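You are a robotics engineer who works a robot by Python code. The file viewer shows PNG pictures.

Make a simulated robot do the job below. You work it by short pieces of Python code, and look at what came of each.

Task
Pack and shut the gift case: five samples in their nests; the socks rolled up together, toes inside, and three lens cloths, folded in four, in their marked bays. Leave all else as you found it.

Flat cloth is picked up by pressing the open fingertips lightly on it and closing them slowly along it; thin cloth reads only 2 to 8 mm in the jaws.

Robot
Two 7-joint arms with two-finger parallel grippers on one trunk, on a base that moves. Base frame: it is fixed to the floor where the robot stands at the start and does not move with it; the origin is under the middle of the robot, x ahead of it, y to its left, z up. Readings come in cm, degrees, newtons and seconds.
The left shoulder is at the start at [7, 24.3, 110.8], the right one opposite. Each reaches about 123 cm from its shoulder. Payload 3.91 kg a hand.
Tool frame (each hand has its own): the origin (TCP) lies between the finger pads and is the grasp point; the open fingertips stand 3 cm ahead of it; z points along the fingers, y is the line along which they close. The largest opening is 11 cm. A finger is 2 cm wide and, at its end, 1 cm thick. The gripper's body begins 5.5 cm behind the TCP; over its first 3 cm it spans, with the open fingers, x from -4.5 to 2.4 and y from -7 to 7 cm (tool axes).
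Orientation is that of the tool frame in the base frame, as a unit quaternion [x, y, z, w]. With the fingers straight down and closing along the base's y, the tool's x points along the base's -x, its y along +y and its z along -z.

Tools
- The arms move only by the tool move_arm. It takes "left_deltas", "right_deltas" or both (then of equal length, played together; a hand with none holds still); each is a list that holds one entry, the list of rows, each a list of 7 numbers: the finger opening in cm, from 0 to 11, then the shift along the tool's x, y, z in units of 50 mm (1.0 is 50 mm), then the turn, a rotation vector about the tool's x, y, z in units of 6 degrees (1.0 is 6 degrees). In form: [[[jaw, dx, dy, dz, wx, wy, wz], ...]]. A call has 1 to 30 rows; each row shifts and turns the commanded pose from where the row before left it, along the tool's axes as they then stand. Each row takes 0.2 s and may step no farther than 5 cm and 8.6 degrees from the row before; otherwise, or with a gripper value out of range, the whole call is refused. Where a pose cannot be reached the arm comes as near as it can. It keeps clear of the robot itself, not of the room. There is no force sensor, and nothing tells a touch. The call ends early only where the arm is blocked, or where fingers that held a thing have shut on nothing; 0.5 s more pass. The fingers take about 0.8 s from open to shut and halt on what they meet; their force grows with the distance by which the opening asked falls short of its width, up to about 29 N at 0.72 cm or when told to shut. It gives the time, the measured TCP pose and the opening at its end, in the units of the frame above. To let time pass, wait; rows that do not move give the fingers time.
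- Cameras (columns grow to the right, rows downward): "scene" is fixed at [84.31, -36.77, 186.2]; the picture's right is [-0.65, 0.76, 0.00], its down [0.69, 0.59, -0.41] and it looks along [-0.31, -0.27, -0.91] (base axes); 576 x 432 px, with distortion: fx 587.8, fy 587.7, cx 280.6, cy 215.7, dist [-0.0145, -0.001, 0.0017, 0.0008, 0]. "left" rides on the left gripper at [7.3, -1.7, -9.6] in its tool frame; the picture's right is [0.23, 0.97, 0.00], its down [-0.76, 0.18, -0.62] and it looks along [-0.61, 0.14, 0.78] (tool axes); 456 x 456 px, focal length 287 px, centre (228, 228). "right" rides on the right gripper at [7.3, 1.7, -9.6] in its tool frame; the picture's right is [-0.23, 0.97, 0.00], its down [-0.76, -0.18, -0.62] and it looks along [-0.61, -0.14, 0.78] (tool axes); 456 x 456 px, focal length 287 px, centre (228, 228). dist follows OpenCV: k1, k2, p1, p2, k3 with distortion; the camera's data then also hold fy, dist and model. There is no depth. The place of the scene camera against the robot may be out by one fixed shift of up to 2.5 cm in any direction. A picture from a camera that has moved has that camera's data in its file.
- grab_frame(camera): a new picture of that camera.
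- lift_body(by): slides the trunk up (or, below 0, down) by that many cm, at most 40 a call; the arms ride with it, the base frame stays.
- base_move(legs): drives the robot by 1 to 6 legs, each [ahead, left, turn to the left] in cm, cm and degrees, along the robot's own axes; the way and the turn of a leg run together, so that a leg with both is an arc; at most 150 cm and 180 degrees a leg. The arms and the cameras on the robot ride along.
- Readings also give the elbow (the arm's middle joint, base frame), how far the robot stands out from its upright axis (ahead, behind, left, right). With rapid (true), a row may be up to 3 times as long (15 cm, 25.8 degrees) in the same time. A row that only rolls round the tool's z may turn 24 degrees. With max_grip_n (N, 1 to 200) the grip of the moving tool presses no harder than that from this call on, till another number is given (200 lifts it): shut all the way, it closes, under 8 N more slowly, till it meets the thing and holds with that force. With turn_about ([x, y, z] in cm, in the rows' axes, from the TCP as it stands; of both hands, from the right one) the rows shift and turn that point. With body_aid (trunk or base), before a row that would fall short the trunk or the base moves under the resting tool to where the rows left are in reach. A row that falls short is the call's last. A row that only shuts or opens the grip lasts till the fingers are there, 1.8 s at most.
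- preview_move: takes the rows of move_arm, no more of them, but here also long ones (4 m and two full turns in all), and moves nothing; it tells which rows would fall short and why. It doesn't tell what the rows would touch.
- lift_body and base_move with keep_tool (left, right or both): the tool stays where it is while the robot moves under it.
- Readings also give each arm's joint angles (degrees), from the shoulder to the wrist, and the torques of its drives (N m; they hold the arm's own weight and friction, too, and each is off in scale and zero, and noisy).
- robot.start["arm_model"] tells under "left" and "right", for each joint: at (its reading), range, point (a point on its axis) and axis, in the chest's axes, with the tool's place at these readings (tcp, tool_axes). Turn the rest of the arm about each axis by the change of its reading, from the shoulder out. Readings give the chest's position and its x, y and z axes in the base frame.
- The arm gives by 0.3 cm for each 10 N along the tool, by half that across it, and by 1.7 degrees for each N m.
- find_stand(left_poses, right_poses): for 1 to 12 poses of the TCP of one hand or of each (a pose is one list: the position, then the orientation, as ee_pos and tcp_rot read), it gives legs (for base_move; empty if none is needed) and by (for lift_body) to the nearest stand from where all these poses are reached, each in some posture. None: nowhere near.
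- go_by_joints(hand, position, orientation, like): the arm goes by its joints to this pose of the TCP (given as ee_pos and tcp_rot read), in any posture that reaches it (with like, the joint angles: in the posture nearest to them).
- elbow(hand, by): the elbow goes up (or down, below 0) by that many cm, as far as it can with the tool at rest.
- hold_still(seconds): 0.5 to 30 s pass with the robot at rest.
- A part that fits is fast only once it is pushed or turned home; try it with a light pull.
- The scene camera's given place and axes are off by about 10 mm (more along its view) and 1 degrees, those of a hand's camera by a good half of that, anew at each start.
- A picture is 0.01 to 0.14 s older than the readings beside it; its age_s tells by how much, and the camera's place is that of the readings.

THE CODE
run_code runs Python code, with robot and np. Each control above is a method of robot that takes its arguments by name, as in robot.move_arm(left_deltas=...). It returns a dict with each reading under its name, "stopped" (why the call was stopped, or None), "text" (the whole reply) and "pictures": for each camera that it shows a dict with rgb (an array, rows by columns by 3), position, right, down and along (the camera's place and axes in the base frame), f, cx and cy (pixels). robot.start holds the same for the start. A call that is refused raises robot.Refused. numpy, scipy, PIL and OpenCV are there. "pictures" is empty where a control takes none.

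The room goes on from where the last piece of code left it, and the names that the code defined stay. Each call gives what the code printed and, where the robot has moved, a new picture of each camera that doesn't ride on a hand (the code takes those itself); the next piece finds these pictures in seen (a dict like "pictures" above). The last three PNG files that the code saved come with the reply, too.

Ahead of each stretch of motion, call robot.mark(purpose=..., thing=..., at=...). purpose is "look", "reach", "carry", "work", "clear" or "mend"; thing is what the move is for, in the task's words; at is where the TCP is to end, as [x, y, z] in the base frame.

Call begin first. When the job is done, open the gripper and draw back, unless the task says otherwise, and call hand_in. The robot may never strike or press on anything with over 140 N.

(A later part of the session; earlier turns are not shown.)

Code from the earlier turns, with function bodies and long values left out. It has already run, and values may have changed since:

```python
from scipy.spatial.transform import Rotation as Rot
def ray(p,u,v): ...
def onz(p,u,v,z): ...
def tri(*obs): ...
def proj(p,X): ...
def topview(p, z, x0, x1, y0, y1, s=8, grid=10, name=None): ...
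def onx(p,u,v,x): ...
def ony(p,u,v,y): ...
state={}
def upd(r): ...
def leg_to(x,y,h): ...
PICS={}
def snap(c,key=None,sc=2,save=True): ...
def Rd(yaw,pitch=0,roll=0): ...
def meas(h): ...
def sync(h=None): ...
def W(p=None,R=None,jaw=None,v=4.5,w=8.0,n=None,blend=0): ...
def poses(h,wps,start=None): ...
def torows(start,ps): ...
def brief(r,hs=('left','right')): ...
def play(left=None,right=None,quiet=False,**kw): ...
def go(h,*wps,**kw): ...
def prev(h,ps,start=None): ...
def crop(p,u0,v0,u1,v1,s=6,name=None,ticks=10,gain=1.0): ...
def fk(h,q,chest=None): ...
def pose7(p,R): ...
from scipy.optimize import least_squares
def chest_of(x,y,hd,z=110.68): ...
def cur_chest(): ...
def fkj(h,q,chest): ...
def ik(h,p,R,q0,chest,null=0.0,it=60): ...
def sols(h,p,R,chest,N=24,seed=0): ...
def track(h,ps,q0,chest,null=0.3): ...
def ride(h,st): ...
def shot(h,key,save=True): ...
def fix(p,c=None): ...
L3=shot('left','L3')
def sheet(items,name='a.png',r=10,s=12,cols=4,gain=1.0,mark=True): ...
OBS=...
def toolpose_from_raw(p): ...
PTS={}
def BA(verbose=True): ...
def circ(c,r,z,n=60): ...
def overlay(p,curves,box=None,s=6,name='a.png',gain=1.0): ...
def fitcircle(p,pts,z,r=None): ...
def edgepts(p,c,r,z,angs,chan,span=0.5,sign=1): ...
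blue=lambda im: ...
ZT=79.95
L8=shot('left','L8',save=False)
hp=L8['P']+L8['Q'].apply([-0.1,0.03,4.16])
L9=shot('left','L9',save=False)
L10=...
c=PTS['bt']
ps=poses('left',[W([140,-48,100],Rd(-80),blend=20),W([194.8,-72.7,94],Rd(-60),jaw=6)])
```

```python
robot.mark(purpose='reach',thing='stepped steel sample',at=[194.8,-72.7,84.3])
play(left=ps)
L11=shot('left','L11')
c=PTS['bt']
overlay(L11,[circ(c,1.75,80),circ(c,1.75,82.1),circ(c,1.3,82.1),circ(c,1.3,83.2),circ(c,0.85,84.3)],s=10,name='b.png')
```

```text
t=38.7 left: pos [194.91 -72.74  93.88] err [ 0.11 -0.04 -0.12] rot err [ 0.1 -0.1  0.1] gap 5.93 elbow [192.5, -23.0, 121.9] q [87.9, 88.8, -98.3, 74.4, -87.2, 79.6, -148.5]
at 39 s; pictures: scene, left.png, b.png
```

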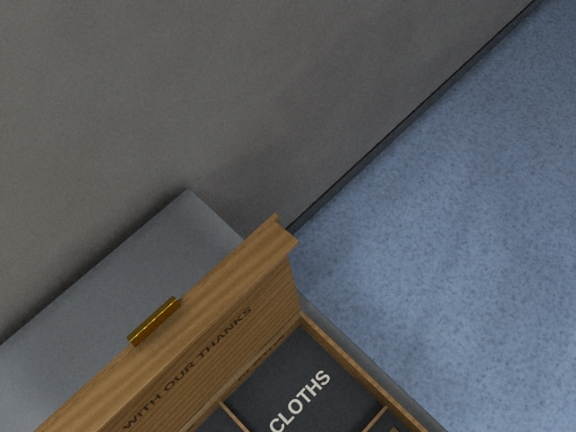

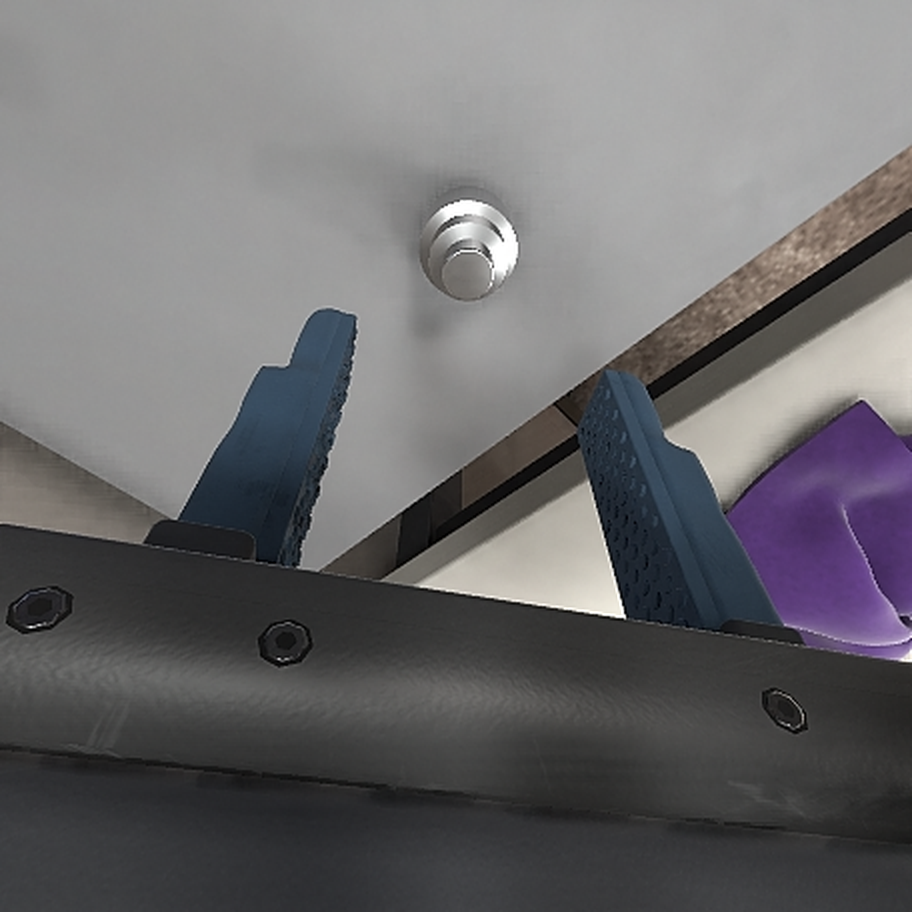

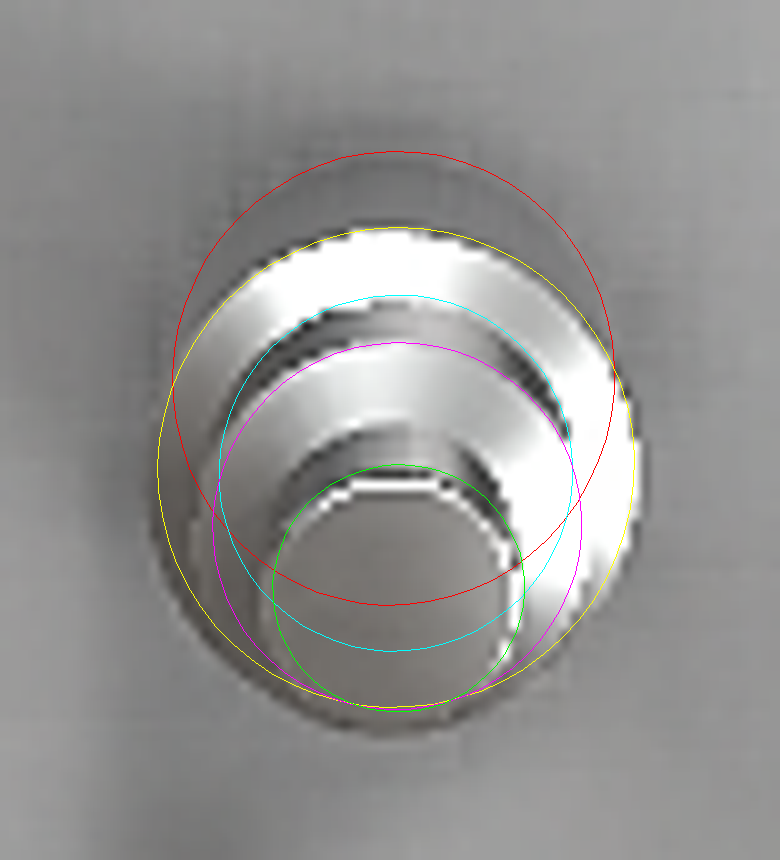

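```python
c=np.array([194.78,-72.78,0])
ps=poses('left',[W([c[0],c[1],87],v=3,blend=0.5),W([c[0],c[1],84.3],v=1.2),W(jaw=0,n=1)])
print(prev('left',ps));play(left=ps)
L12=shot('left','L12',save=False)
hp=L12['P']*[1,1,0]
overlay(L12,[circ(hp,1.8,80),circ(hp,1.8,82.1),circ(hp,1.35,83.2),circ(hp,0.88,84.3)],s=8,name='b.png')
```

```text
every row is in reach
t=41.2 left: pos [194.84 -72.83  84.23] err [ 0.06 -0.05 -0.07] rot err [0.2 0.1 0.1] gap 3.47 elbow [191.4, -25.4, 120.5] q [79.8, 85.7, -101.0, 70.9, -83.3, 69.6, -149.9]
at 41 s; pictures: scene, b.png
```

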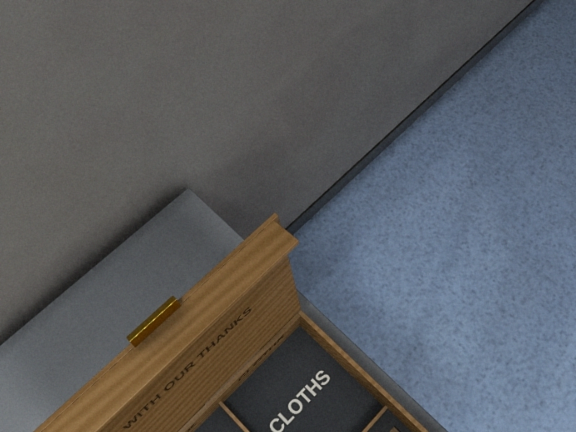

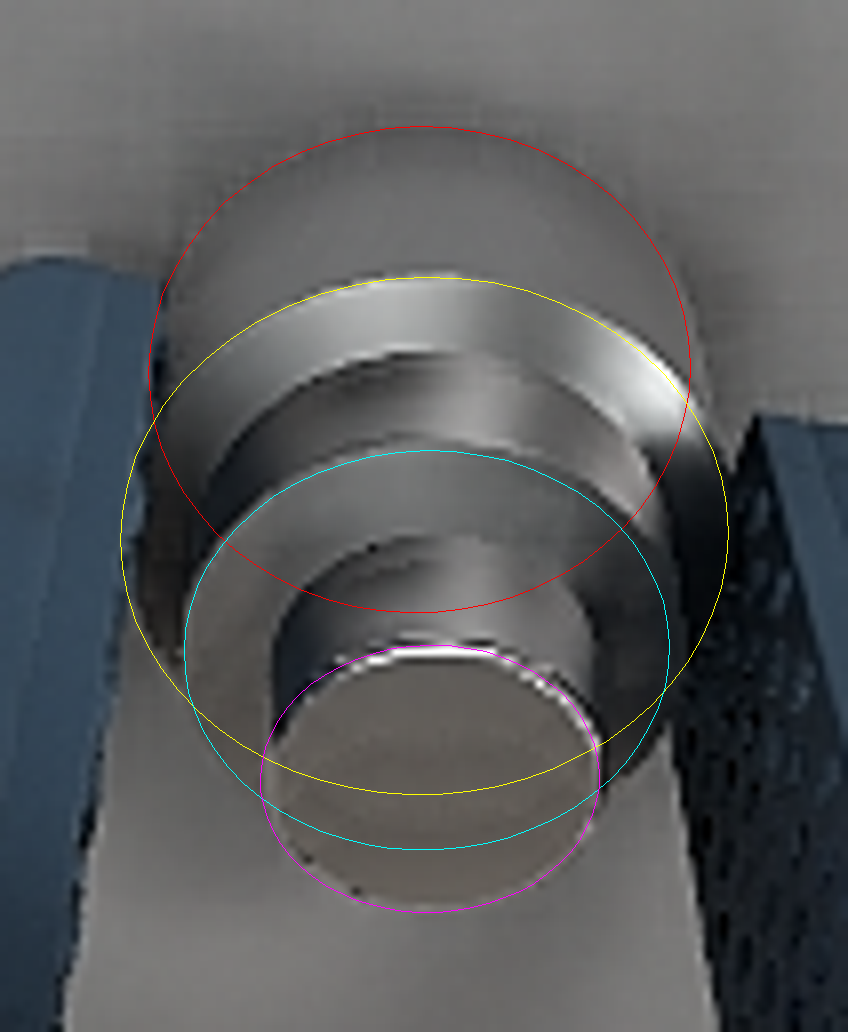

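```python
robot.mark(purpose='carry',thing='stepped steel sample',at=[81.8,-29.2,85.2])
ps=poses('left',[W([194.8,-72.8,93],v=3,blend=5),W([140,-48,99],Rd(-80),blend=20),W([81.8,-29.15,96],Rd(-93),blend=4),W([81.8,-29.15,89],v=2.5,blend=0.5),W([81.8,-29.15,86.7],v=1.2)])
print(len(ps),prev('left',ps));play(left=ps)
L13=shot('left','L13',save=False)
hp=L13['P']+L13['Q'].apply([0,0.03,4.28])
overlay(L13,[circ([81.8,-29.2],1.92,82),circ(hp,1.78,hp[2]+0.05),circ(hp,1.78,hp[2]+2.15)],box=(160,110,320,260),s=6,gain=1.3)
```

```text
35 every row is in reach
t=50.6 left: pos [ 81.78 -29.2   86.7 ] err [-0.02 -0.05  0.  ] rot err [-0.2  0.  -0.2] gap 3.47 elbow [125.1, -54.0, 112.9] q [80.4, 1.7, -100.3, 108.7, -102.8, 83.2, -58.0]
at 51 s; pictures: scene, a.png
```

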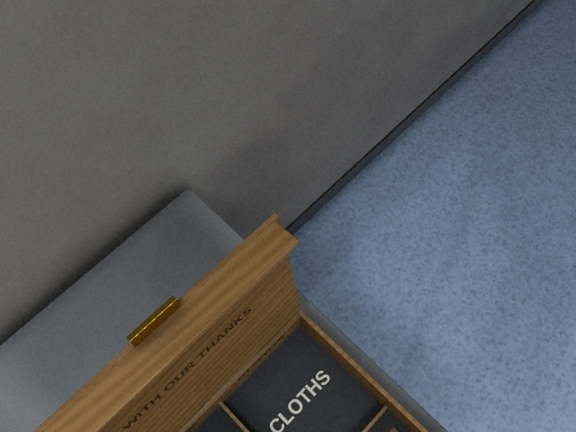

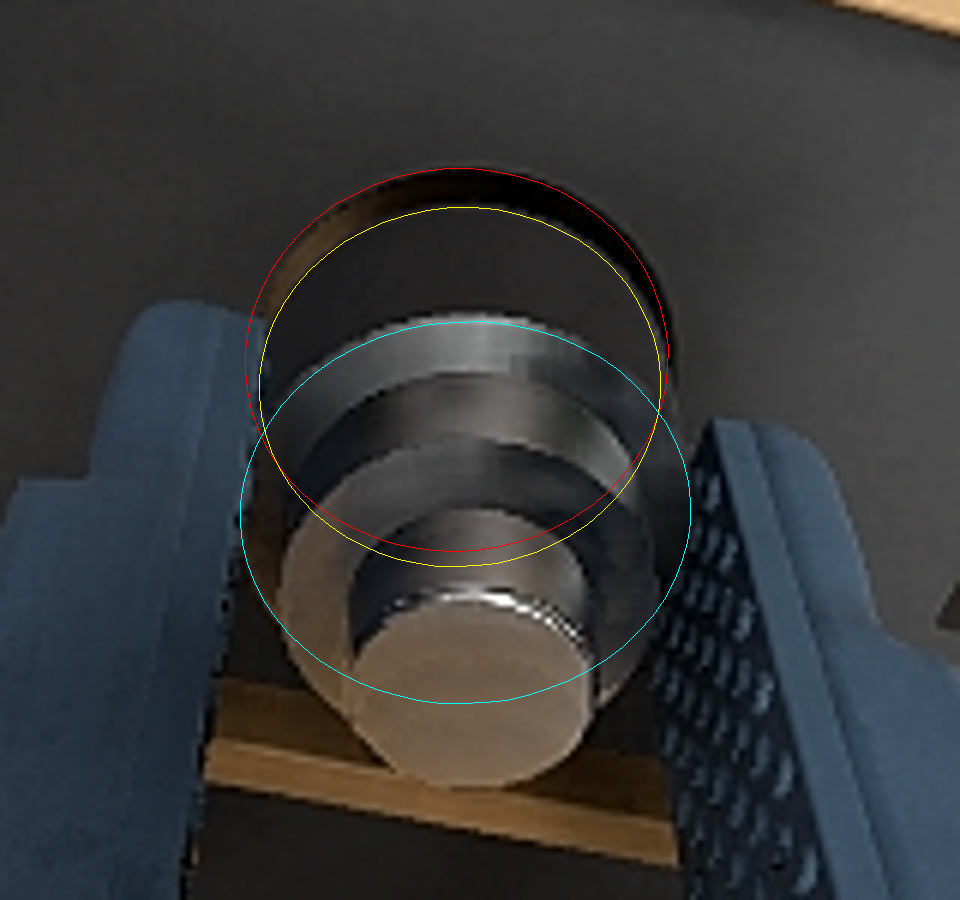

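```python
go('left',W([81.82,-29.15,85.22],v=0.5))
if abs(meas('left')[0][2]-85.22)<0.25:
    robot.mark(purpose='clear',thing='stepped steel sample',at=[85,-30,96])
    go('left',W(jaw=5.0,n=1),W([81.82,-29.15,90],v=2.5,blend=1.5),W([86,-31,96],v=3.5))
    L14=shot('left','L14')
OBS['pawnhead']=[('L1',327.7,257),('L2',136.4,262.9)]
OBS['sq_fr'].append(('L10',353.5,111.5));OBS['sq_fl'].append(('L10',392,120.8));OBS['sq_bl'].append(('L10',371.2,157.5));OBS['sq_br'].append(('L10',336.2,149.5))
OBS['ob_fr'].append(('L10',14.5,26.5));OBS['ob_br'].append(('L10',21.7,68));OBS['ob_bl'].append(('L10',123.7,93.2));OBS['ob_fl'].append(('L10',124.3,55.5))
BA();sheet([o for n in OBS for o in OBS[n] if o[0]=='L10'],'b.png',r=8,s=10,gain=2)
```

```text
t=51.5 left: pos [ 81.84 -29.22  85.23] err [ 0.02 -0.07  0.01] rot err [-0.2  0.  -0.2] gap 3.47 elbow [125.2, -53.8, 112.1] q [79.7, 1.7, -101.2, 108.2, -103.8, 82.5, -58.2]
t=53.4 left: pos [ 86.06 -31.05  96.03] err [ 0.06 -0.05  0.03] rot err [-0.2  0.  -0.2] gap 4.99 elbow [129.7, -56.0, 118.3] q [85.9, 7.0, -94.6, 115.3, -96.1, 87.2, -58.0]
cal [-0.37  0.03  0.12  0.06 -0.34 -0.24 -0.44 -0.72 -0.12 -0.25 -0.22 -0.44  0.98  2.97  0.09 80.01]
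sd  [0.02 0.06 0.1  0.07 0.06 0.05 0.03 0.07 0.11 0.07 0.06 0.09 0.01 0.1  0.03 0.16]
rms 0.55 [(('divL', 'R0'), array([ 0.5, -2.3]))]
{'b1': [154.41, -55.08, 80.01], 'b2': [150.85, -80.12, 80.0], 'w1': [153.52, -52.29, 80.02], 'b3': [175.62, -83.28, 80.01], 'g1': [187.34, -56.02, 79.76], 'bt': [194.84, -72.72, 84.14], 'pk': [184.91, -63.47, 82.41], 's1': [146.27, -41.89, 80.36], 's2': [142.08, -67.66, 80.38], 'die5': [147.54, -58.31, 82.93], 'ob_bl': [69.35, -29.74, 81.91], 'ob_fl': [69.51, -27.18, 81.92], 'sideL_top': [100.08, -25.42, 87.25], 'divL': [98.96, -34.43, 82.91], 'divM_front': [80.06, -34.0, 82.89], 'divM_back': [78.47, -52.92, 84.4], 'frontL': [98.95, -25.47, 83.23], 'ob_fr': [62.37, -26.69, 82.08], 'ob_br': [62.18, -29.25, 82.13], 'sq_fr': [87.14, -27.86, 82.15], 'sq_br': [87.05, -31.05, 82.12], 'sq_fl': [90.44, -28.05, 82.09], 'sq_bl': [90.31, -31.24, 82.05], 'toeB1': [109.66, -42.77, 80.43], 'toeB2': [113.59, -40.86, 80.26], 'cuffB1': [142.68, -59.81, 80.6], 'pawnhead': [147.79, -80.42, 83.89]}
at 53 s; pictures: scene, left.png, b.png
```

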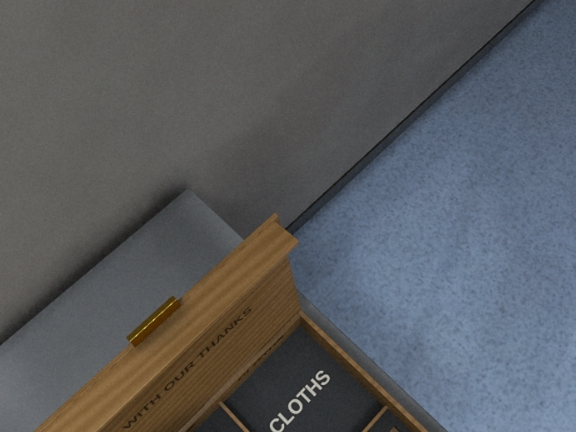

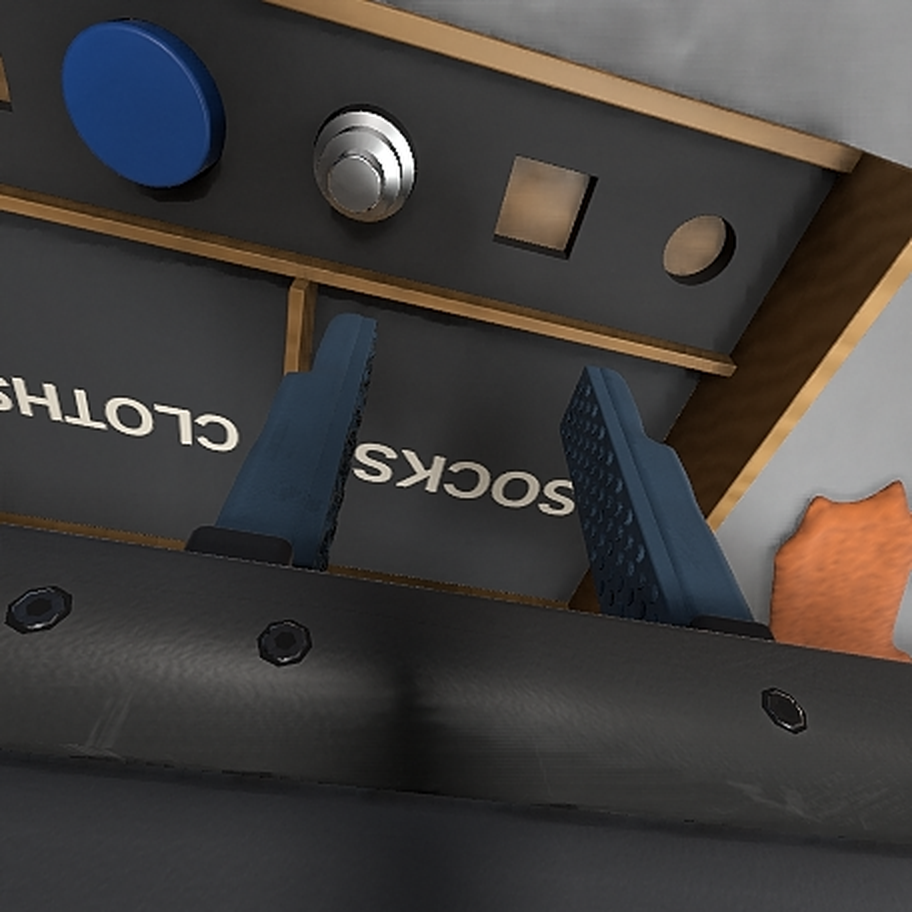

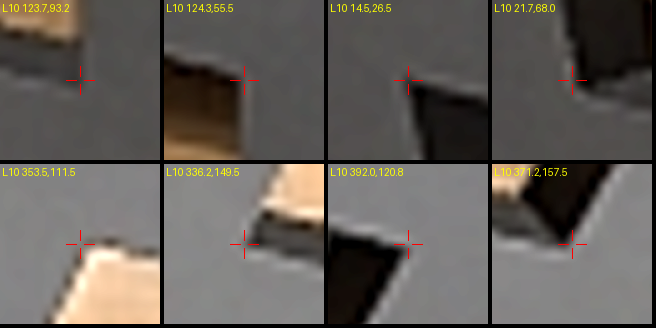

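```python
topview(L14,82.05,78,102,-36,-22,40,name='a.png',grid=1)
robot.mark(purpose='reach',thing='brass pawn sample',at=[147.8,-80.4,84.3])
ps=poses('left',[W([115,-42,97],blend=15),W([147.8,-80.4,93],Rd(-105),jaw=4.6)])
print(len(ps),prev('left',ps));play(left=ps)
L15=shot('left','L15',save=False);c=PTS['pawnhead']
overlay(L15,[circ(c,1.28,80),circ(c,1.28,81),circ(c,0.85,83.9)],s=10,name='b.png')
```

```text
19 every row is in reach
t=58.4 left: pos [147.79 -80.41  92.95] err [-0.01 -0.01 -0.05] rot err [-0.2  0.   0.1] gap 4.67 elbow [179.8, -42.1, 120.9] q [87.3, 64.3, -97.2, 92.5, -91.9, 80.3, -150.6]
at 58 s; pictures: scene, a.png, b.png
```

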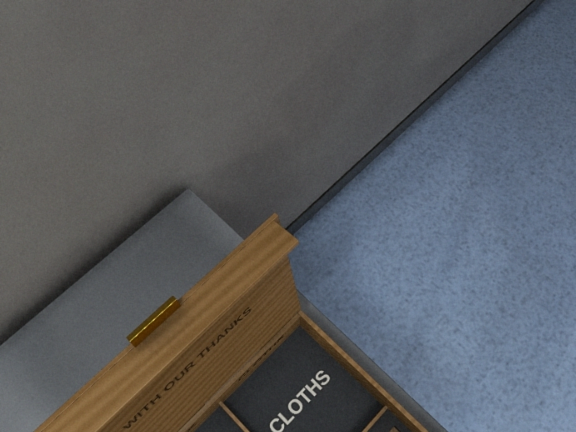

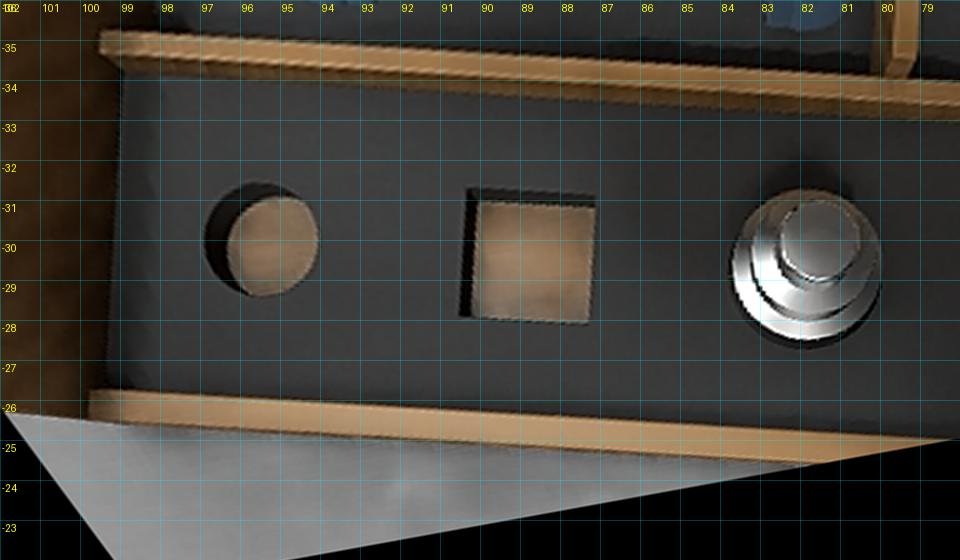

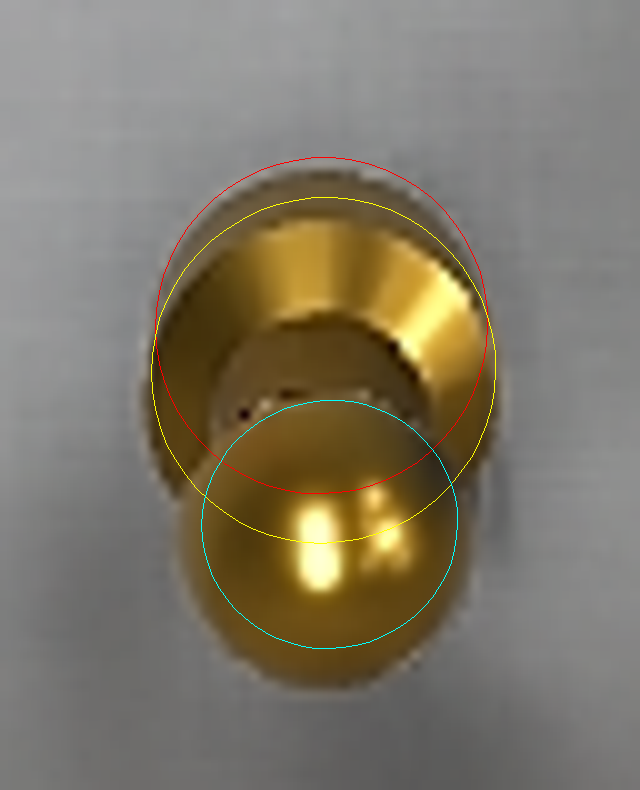

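```python
c=onz(L15,*(proj(L15,[c[0],c[1],81.25])[0]+[-0.1,1.3]),81.25);print(c)
ps=poses('left',[W([c[0],c[1],88],v=2.5,blend=0.5),W([c[0],c[1],85.5],v=1.0),W(jaw=0,n=1)])
play(left=ps,max_grip_n=15)
L16=shot('left','L16',save=False)
hp=L16['P']*[1,1,0]
overlay(L16,[circ(hp,1.28,80),circ(hp,1.28,81.25),circ(hp,1.0,83.9)],s=8,name='b.png')
```

```text
[147.78316305 -80.51546951  81.25      ]
t=62.2 left: pos [147.85 -80.55  85.55] err [ 0.07 -0.03  0.05] rot err [ 0.   0.2 -0.2] gap 1.91 elbow [178.8, -42.9, 118.4] q [82.2, 62.8, -98.3, 89.9, -93.8, 74.6, -150.7]
at 62 s; pictures: scene, b.png
```

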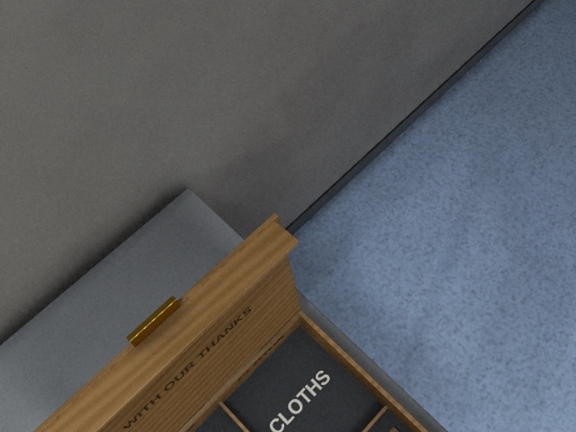

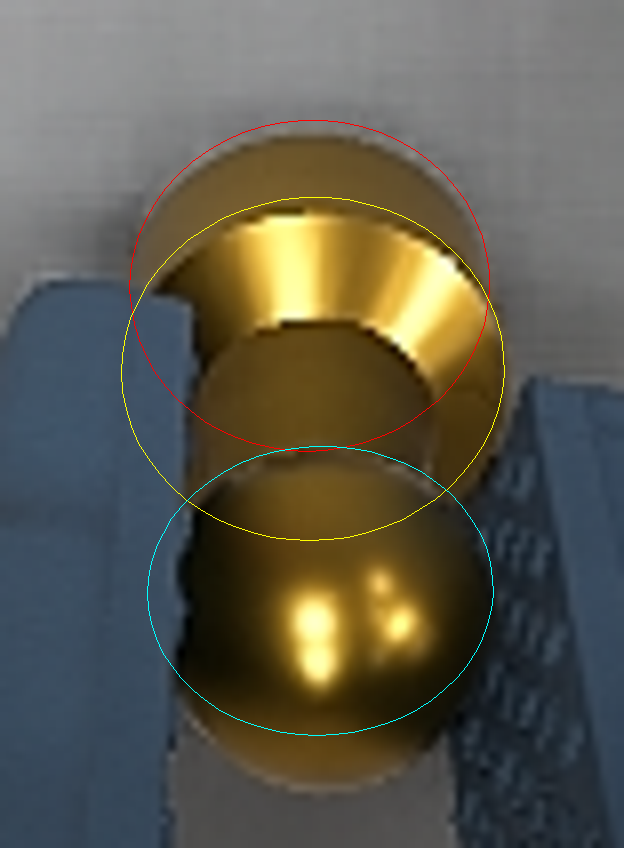

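```python
robot.mark(purpose='carry',thing='brass pawn sample',at=[95.6,-30,86.5])
ps=poses('left',[W([147.8,-80.5,93],v=3,blend=4),W([118,-45,98],Rd(-155),blend=15),W([95.57,-30.0,97],Rd(-183),v=4,blend=2.5),W([95.57,-30.0,90],v=2.5,blend=0.5),W([95.57,-30.0,88.1],v=1.2)])
print(len(ps),prev('left',ps));play(left=ps)
L17=shot('left','L17',save=False)
hp=L17['P']+L17['Q'].apply([-0.1,0.02,5.6])
overlay(L17,[circ([95.48,-30.03],1.43,82.05),circ(hp,1.28,hp[2]+0.05),circ(hp,1.28,hp[2]+1.3)],box=(180,110,300,240),s=8,gain=1.3)
```

```text
24 every row is in reach
t=67.5 left: pos [ 95.57 -30.04  88.06] err [ 0.   -0.04 -0.04] rot err [-0.1 -0.2 -0.1] gap 1.91 elbow [137.4, -56.9, 115.2] q [83.0, 15.1, -102.7, 125.0, -104.6, 81.9, -145.0]
at 67 s; pictures: scene, a.png
```

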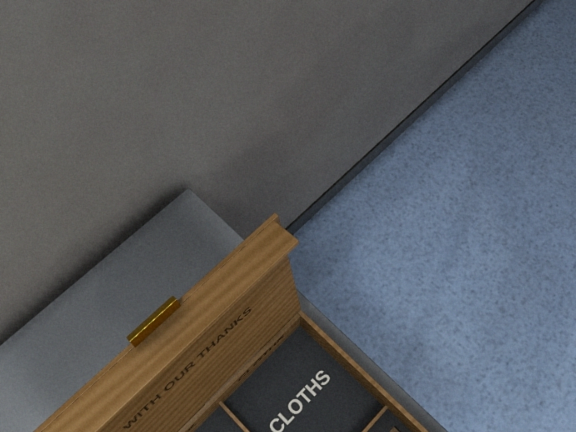

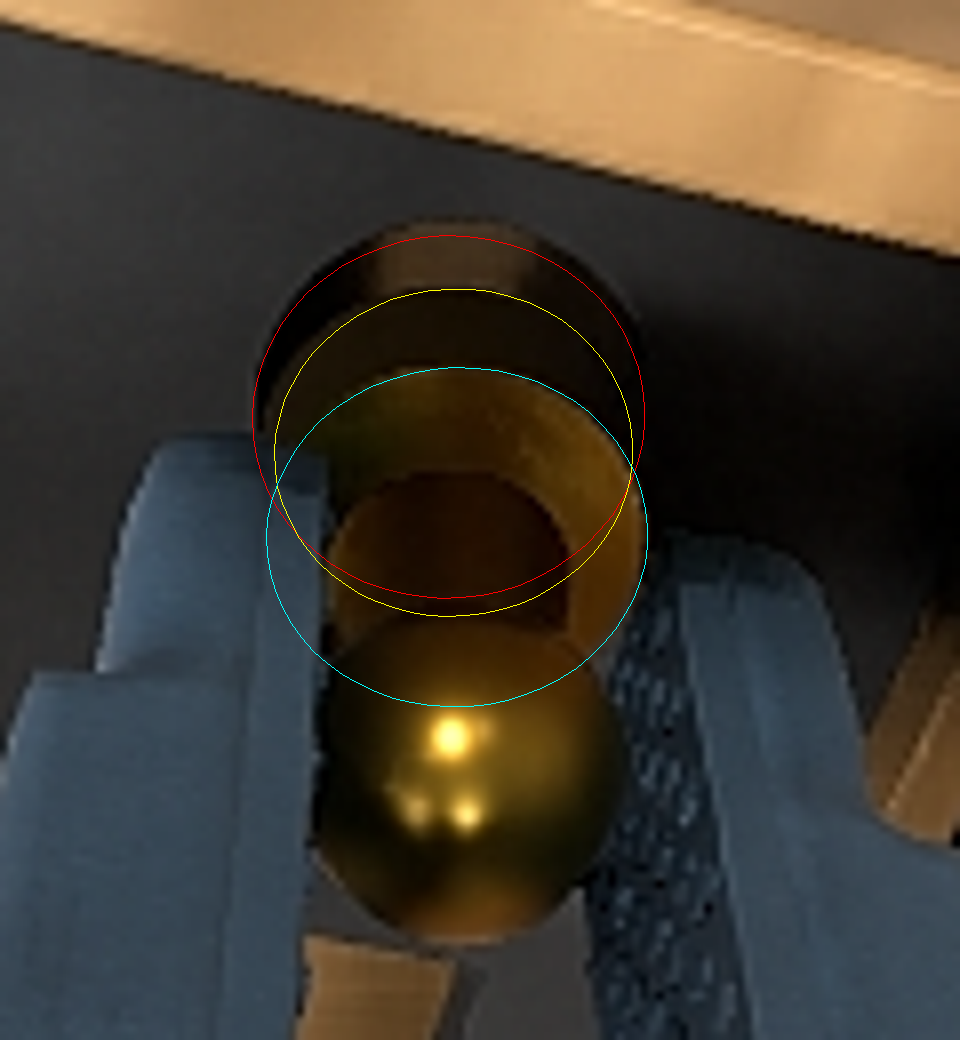

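```python
go('left',W([95.65,-29.98,86.5],v=0.5))
if abs(meas('left')[0][2]-86.5)<0.25:
    robot.mark(purpose='clear',thing='brass pawn sample',at=[96,-31,96])
    go('left',W(jaw=4.2,n=1),W([95.65,-29.98,91],v=2.5,blend=1.5),W([96.5,-31,96],v=3.5),max_grip_n=200)
    L18=shot('left','L18')
X=np.array([onz(PICS['L1'],u,v,82.9) for u,v in [(371,161.5),(382,166.3),(371.5,179),(360.5,173.5)]]);print(X)
for i in range(4): d=X[(i+1)%4]-X[i];print(np.degrees(np.arctan2(d[1],d[0])).round(1),np.linalg.norm(d).round(2))
```

```text
t=69.1 left: pos [ 95.68 -29.97  86.45] err [ 0.03  0.01 -0.05] rot err [-0.2 -0.2 -0.1] gap 1.91 elbow [137.5, -56.7, 114.2] q [82.1, 15.1, -103.9, 124.5, -106.2, 81.2, -145.1]
t=71.0 left: pos [ 96.59 -30.95  96.  ] err [0.09 0.05 0.  ] rot err [-0.1 -0.2 -0.1] gap 4.21 elbow [139.1, -57.4, 120.1] q [87.9, 17.1, -97.2, 127.6, -97.0, 84.8, -145.8]
[[146.67948022 -56.62755169  82.9       ]
 [149.17447216 -57.1529117   82.9       ]
 [148.54209841 -59.9939522   82.9       ]
 [145.90916271 -59.28186507  82.9       ]]
-11.9 2.55
-102.5 2.91
164.9 2.73
73.8 2.76
at 71 s; pictures: scene, left.png
```

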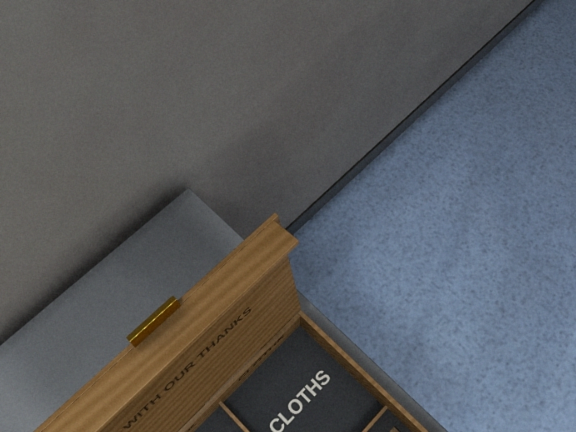

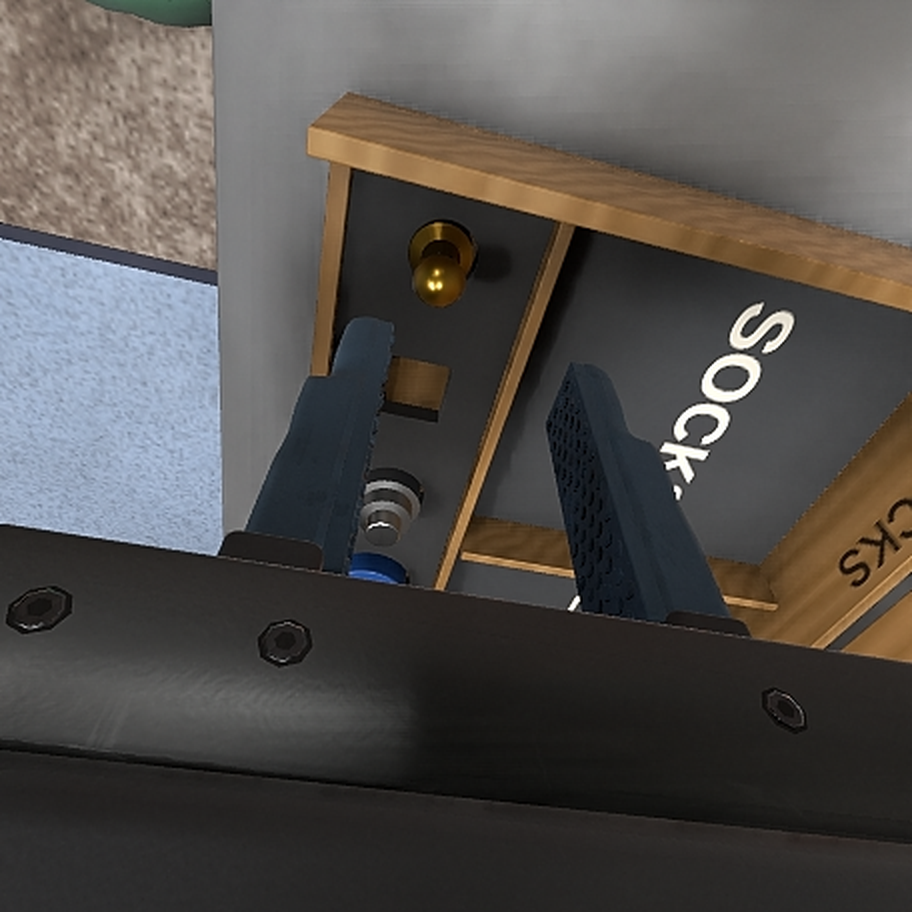

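```python
robot.mark(purpose='reach',thing='red die sample',at=[147.55,-58.3,84.3])
ps=poses('left',[W([120,-42,97],Rd(-145),blend=15),W([147.55,-58.3,92],Rd(-104),jaw=5.2)])
print(len(ps),prev('left',ps));play(left=ps)
L19=shot('left','L19',save=False)
def rect(c,a,b,ang,z):
    u=np.array([np.cos(np.radians(ang)),np.sin(np.radians(ang))]);v=np.array([-u[1],u[0]])
    return np.array([[*(np.array(c[:2])+sa*a/2*u+sb*b/2*v),z] for sa,sb in[(1,1),(-1,1),(-1,-1),(1,-1),(1,1)]])
overlay(L19,[rect([147.55,-58.3],2.9,2.9,-14,82.9),rect([147.55,-58.3],2.9,2.9,-14,80)],s=10,name='b.png')
topview(L19,82.9,143,152,-63,-54,80,grid=1,name='a.png')
```

```text
13 every row is in reach
t=74.8 left: pos [147.58 -58.37  92.  ] err [ 0.03 -0.07  0.  ] rot err [-0.2  0.   0.2] gap 5.22 elbow [188.6, -30.8, 120.8] q [84.2, 79.5, -97.5, 123.3, -98.5, 79.6, -133.3]
at 75 s; pictures: scene, b.png, a.png
```

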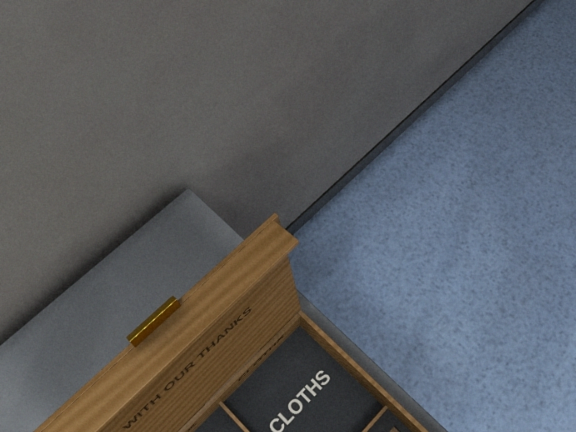

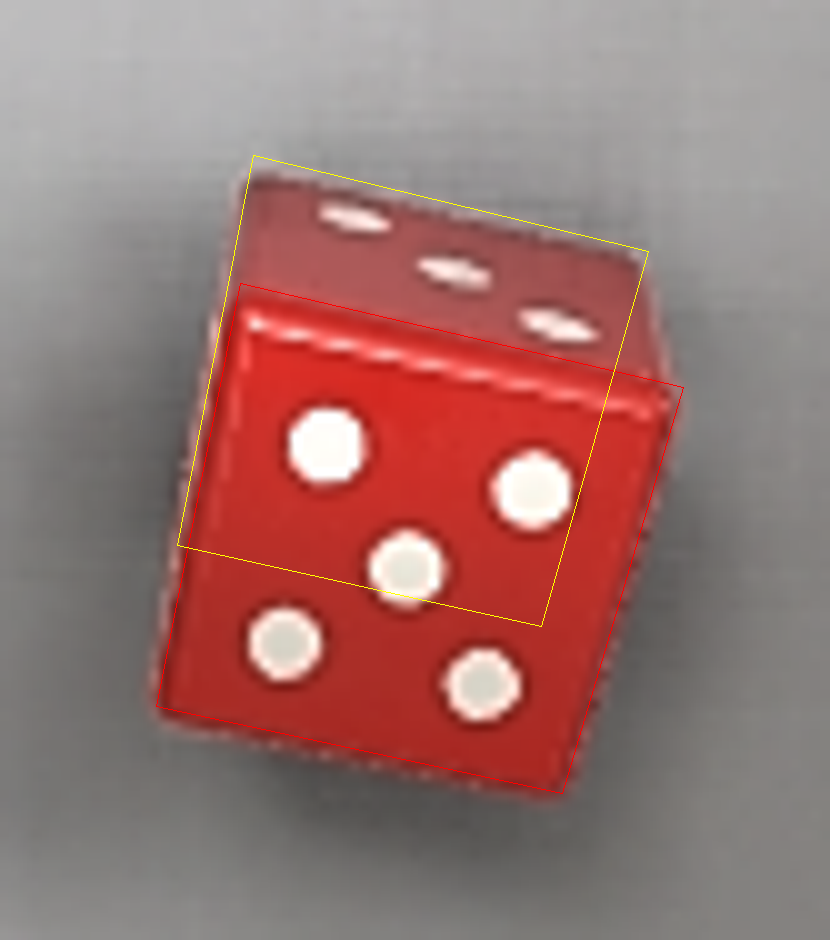

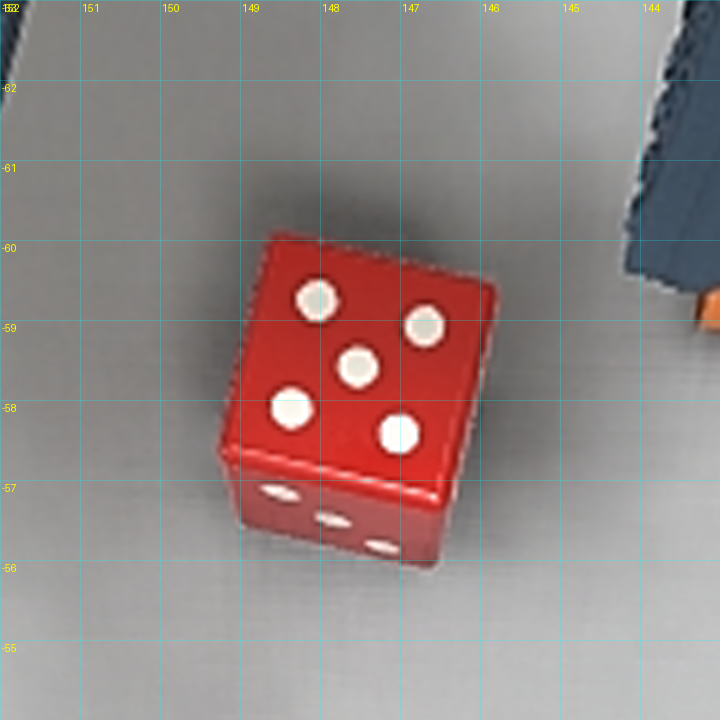

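```python
go('left',W([147.52,-58.38,87],Rd(-103.5),v=2.5,blend=0.5),W([147.52,-58.38,84.4],v=1.0),W(jaw=0,n=1))
L20=shot('left','L20',save=False);zg=L20['P'][2]-ZT
if 2.5<state['left_finger_gap']<3.2:
    robot.mark(purpose='carry',thing='red die sample',at=[88.8,-29.6,85.3])
    ps=poses('left',[W([147.5,-58.4,92],v=3,blend=4),W([118,-42,97],Rd(-98),blend=15),W([88.8,-29.55,96],Rd(-93.4),v=4,blend=3),W([88.8,-29.55,89],v=2.5,blend=0.5),W([88.8,-29.55,86.9],v=1.2)])
    print(len(ps),prev('left',ps));play(left=ps)
    L21=shot('left','L21',save=False)
    hp=L21['P']+L21['Q'].apply([0,0.02,zg])
    overlay(L21,[rect([88.8,-29.59],3.25,3.25,-3.4,82.05),rect(hp,2.9,2.9,-3.4,hp[2]),rect(hp,2.9,2.9,-3.4,hp[2]+2.93)],box=(170,110,310,250),s=7,gain=1.3)
```

```text
t=77.2 left: pos [147.55 -58.4   84.45] err [ 0.03 -0.02  0.05] rot err [-0.  -0.2  0.1] gap 2.92 elbow [187.7, -32.3, 119.5] q [81.8, 77.4, -103.5, 120.7, -103.2, 72.2, -132.0]
23 every row is in reach
t=82.4 left: pos [ 88.78 -29.55  86.87] err [-0.02  0.   -0.03] rot err [-0.2  0.   0.2] gap 2.92 elbow [131.4, -55.6, 112.7] q [80.2, 8.5, -100.7, 117.1, -104.5, 83.7, -57.2]
at 82 s; pictures: scene, a.png
```

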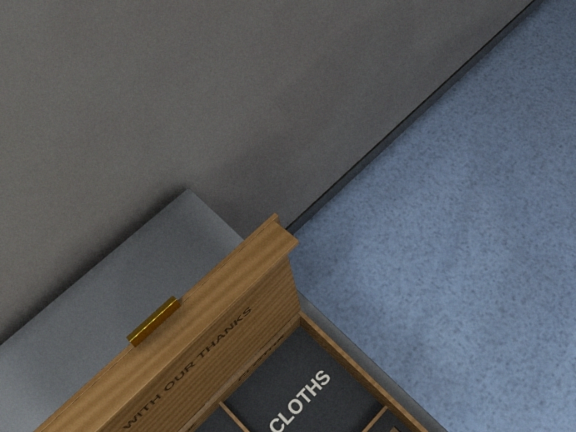

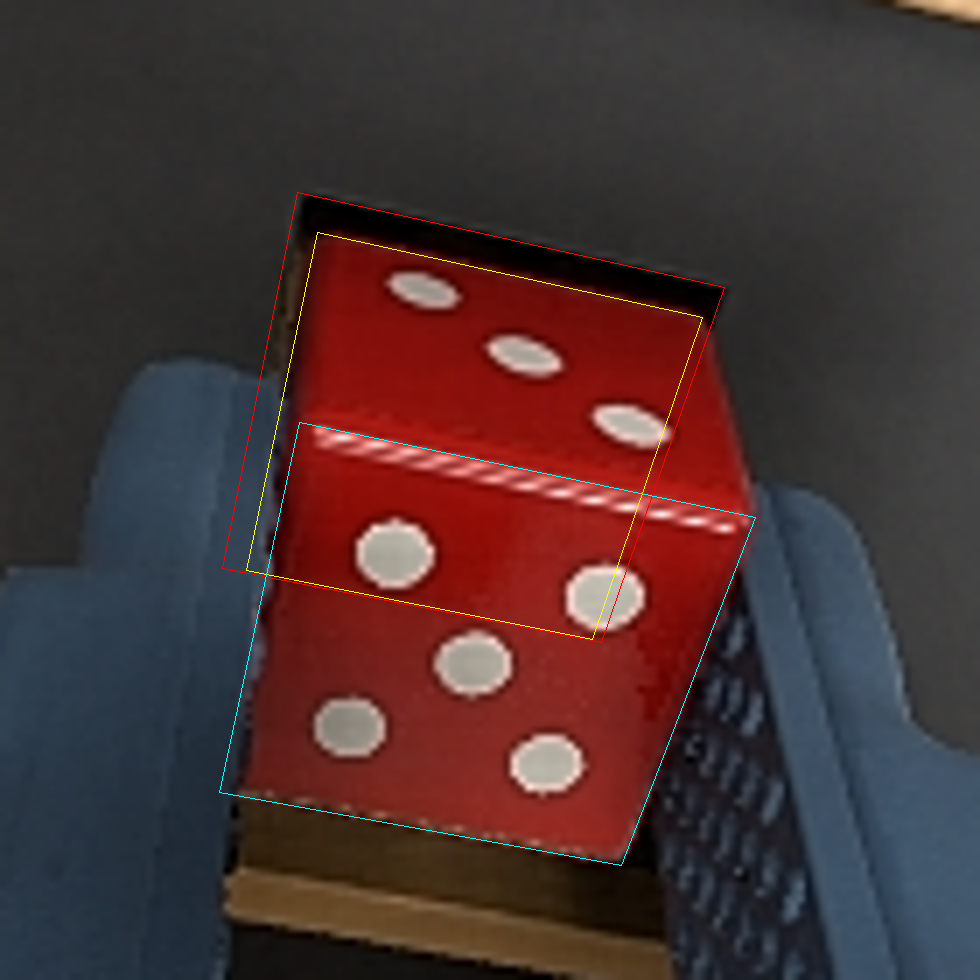

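```python
go('left',W([88.8,-29.57,85.4],v=0.5))
X=np.array([onz(PICS['L1'],u,v,81.9) for u,v in [(194.5,133),(207,139),(188.7,168.5),(178.3,163)]]);print(X,X.mean(0))
d=(X[2]+X[3]-X[0]-X[1])/2;ang=np.degrees(np.arctan2(d[1],d[0]));print(ang,np.linalg.norm(d))
if abs(meas('left')[0][2]-85.4)<0.25:
    robot.mark(purpose='clear',thing='red die sample',at=[90,-30,96])
    go('left',W(jaw=4.1,n=1),W([88.8,-29.57,91],v=2.5,blend=1.5),W([90,-30.5,96],v=3.5))
    L22=shot('left','L22')
    robot.mark(purpose='reach',thing='green bar sample',at=[113.7,-61,84.1])
    cb=X.mean(0)
    ps=poses('left',[W([110,-42,96],Rd(-103),blend=10),W([cb[0],cb[1],92],Rd(ang),jaw=4.2)])
    print(len(ps),prev('left',ps));play(left=ps)
    L23=shot('left','L23',save=False)
    overlay(L23,[rect(cb,6.85,2.25,ang,81.9),rect(cb,6.85,2.25,ang,80)],s=7,name='b.png')
    topview(L23,81.9,108,120,-67,-55,70,grid=1,name='a.png')
```

```text
t=83.7 left: pos [ 88.76 -29.75  85.93] err [-0.04 -0.18  0.53] rot err [-0.1  0.1  0.2] gap 2.94 elbow [131.4, -55.5, 112.1] q [79.7, 8.5, -101.3, 116.5, -105.2, 83.2, -57.5]
[[113.83437097 -57.63267475  81.9       ]
 [116.16944216 -58.31287874  81.9       ]
 [113.4877657  -64.73638598  81.9       ]
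 [111.42857394 -63.95023444  81.9       ]] [113.73003819 -61.15804348  81.9       ]
-111.76669215854797 6.859613200480493
at 84 s; pictures: scene
```

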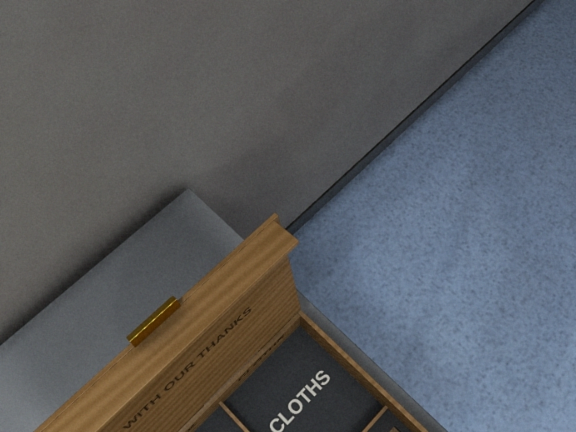

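```python
print(state['stopped'],state['left_joint torques'])
L22=shot('left','L22')
hp=L22['P']+L22['Q'].apply([0,0.02,zg])
overlay(L22,[rect([88.8,-29.59],3.25,3.25,-3.4,82.05),rect(hp,2.9,2.9,-3.4,hp[2]),rect(hp,2.9,2.9,-3.4,hp[2]+2.93)],box=(170,110,310,250),s=7,gain=1.5)
```

```text
None [29.75, -10.82, 8.34, 6.56, 1.43, -1.28, -0.22]
at 84 s; pictures: left.png, a.png
```

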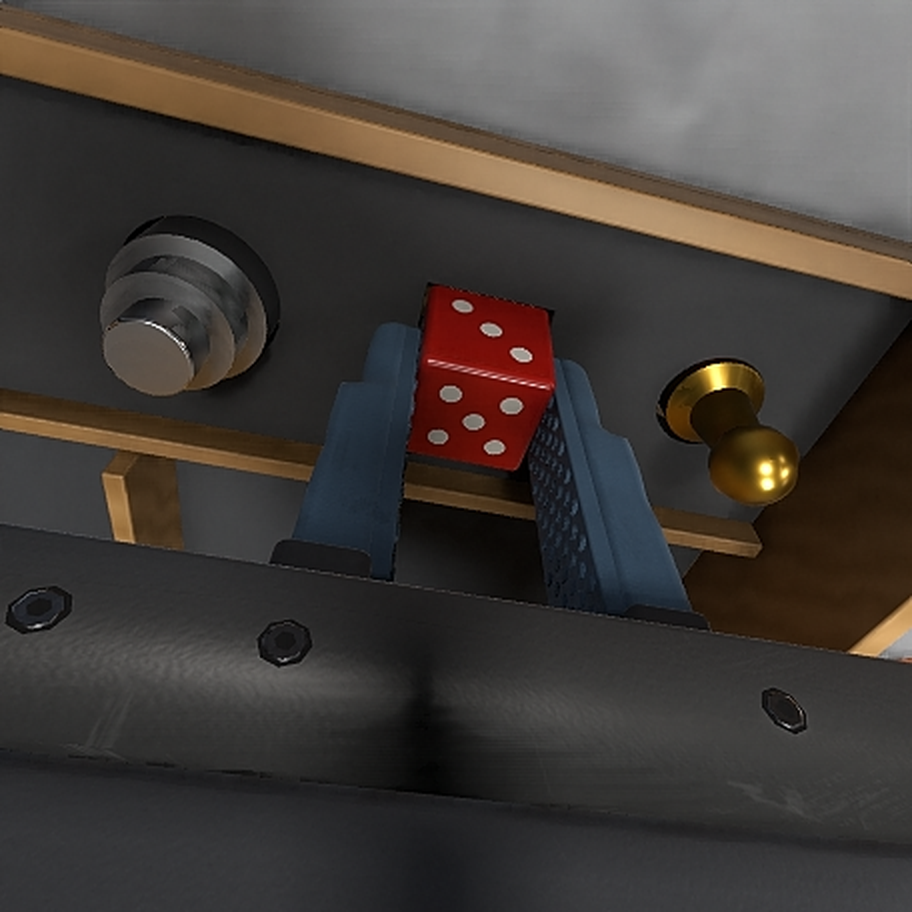

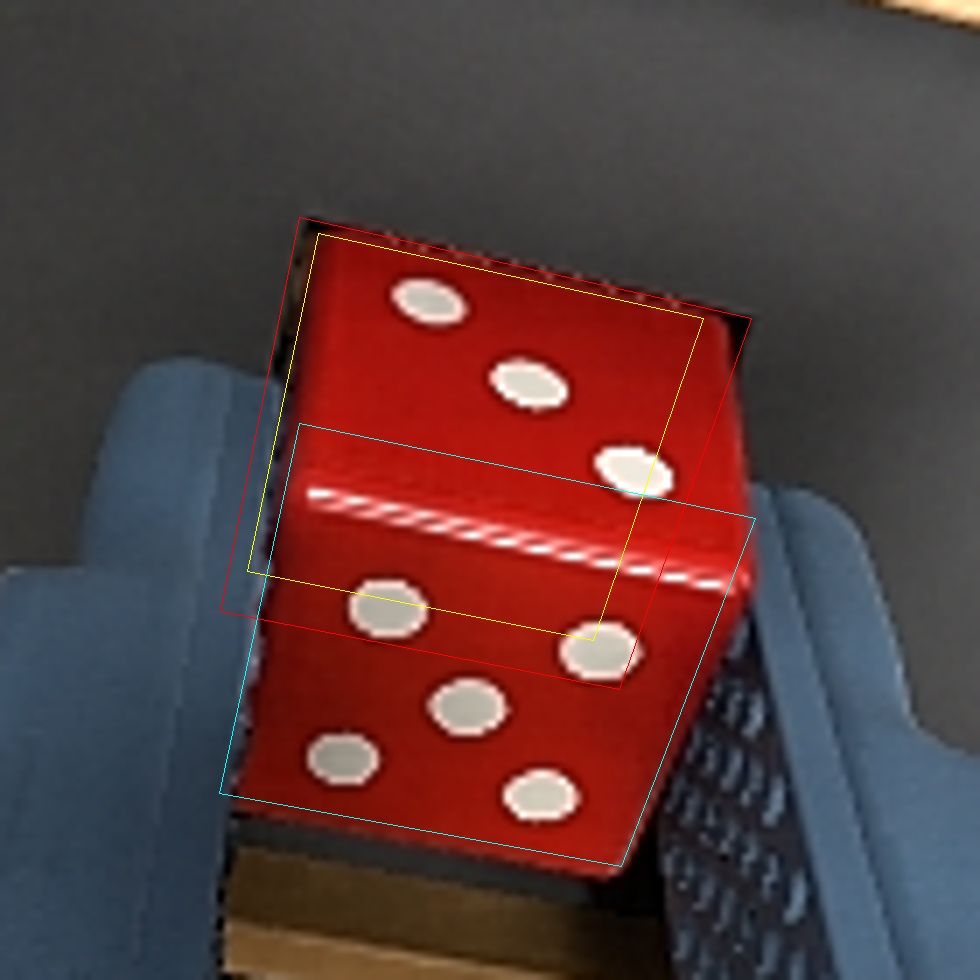

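```python
def pips(p,box=(190,135,280,240)):
    im=p['rgb'].astype(float);g=im[box[1]:box[3],box[0]:box[2]];m=(g[...,1]>0.6*g[...,0])&(g[...,1]>85)&(g[...,2]<g[...,0]*1.15)
    from scipy import ndimage as ni
    lab,n=ni.label(m);out=[]
    for i in range(1,n+1):
        mm=ni.binary_dilation(lab==i,iterations=1)
        if 15<(lab==i).sum()<160:
            w=np.clip(g[...,1]-35,0,None)*mm;yy,xx=np.indices(w.shape);out.append(((xx*w).sum()/w.sum()+box[0]+.5,(yy*w).sum()/w.sum()+box[1]+.5))
    return np.array(out)
def diefit(p,uv,a=2.94,s=0.69):
    # die frame = tool-like axes, origin at the die's centre
    M=np.array([[a/2,-s,s],[a/2,0,0],[a/2,s,-s],[s,-s,-a/2],[s,s,-a/2],[0,0,-a/2],[-s,-s,-a/2],[-s,s,-a/2]])
    def f(x): return (proj(p,p['P']+p['Q'].apply(x[:3]+Rot.from_rotvec(np.radians(x[3:])).apply(M)))-uv).ravel()
    r=least_squares(f,[0,0,3,0,0,0]);x=r.x
    Cn=np.array([[sx,sy,1] for sx in(1,-1) for sy in(-1,1)])*a/2
    return x.round(2),np.abs(r.fun).max().round(2),(p['P']+p['Q'].apply(x[:3]+Rot.from_rotvec(np.radians(x[3:])).apply(Cn))).round(2)
for k,g in (('L20',[(423,290),(524,356),(631,426),(395,553),(605,597),(474,663),(350,727),(546,763)]),('L21',[(423,290),(524,356),(631,426),(395,553),(605,597),(474,663),(350,727),(546,763)]),('L22',[(430,301),(529,384),(634,472),(388,608),(601,651),(469,707),(343,758),(541,795)])):
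    g=np.array(g)/7+[170,110];pp=pips(PICS[k]);uv=np.array([pp[np.argmin(np.linalg.norm(pp-x,axis=1))] if len(pp) and np.min(np.linalg.norm(pp-x,axis=1))<3 else x for x in g])
    print(k,np.abs(uv-g).max().round(2),*diefit(PICS[k],uv),sep='\n')
print(rect([88.8,-29.59],3.25,3.25,-3.4,82.05).round(2))
```

```text
L20
0.33
[ 0.11  0.01  2.9  -0.13  1.18 -0.6 ]
0.46
[[146.49 -56.51  80.1 ]
 [149.36 -57.18  80.11]
 [145.83 -59.38  80.05]
 [148.69 -60.04  80.06]]
L21
0.17
[ 0.11  0.01  2.9  -0.1   1.13 -0.56]
0.43
[[ 87.43 -27.87  82.52]
 [ 90.36 -28.02  82.54]
 [ 87.27 -30.8   82.46]
 [ 90.21 -30.96  82.48]]
L22
0.22
[ 0.19  0.    2.61 -0.08  9.66 -0.34]
0.42
[[ 87.41 -27.78  82.12]
 [ 90.35 -27.95  82.13]
 [ 87.25 -30.68  81.62]
 [ 90.18 -30.84  81.63]]
[[ 90.52 -28.06  82.05]
 [ 87.27 -27.87  82.05]
 [ 87.08 -31.12  82.05]
 [ 90.33 -31.31  82.05]
 [ 90.52 -28.06  82.05]]
at 84 s; pictures: none, as the robot has not moved
```

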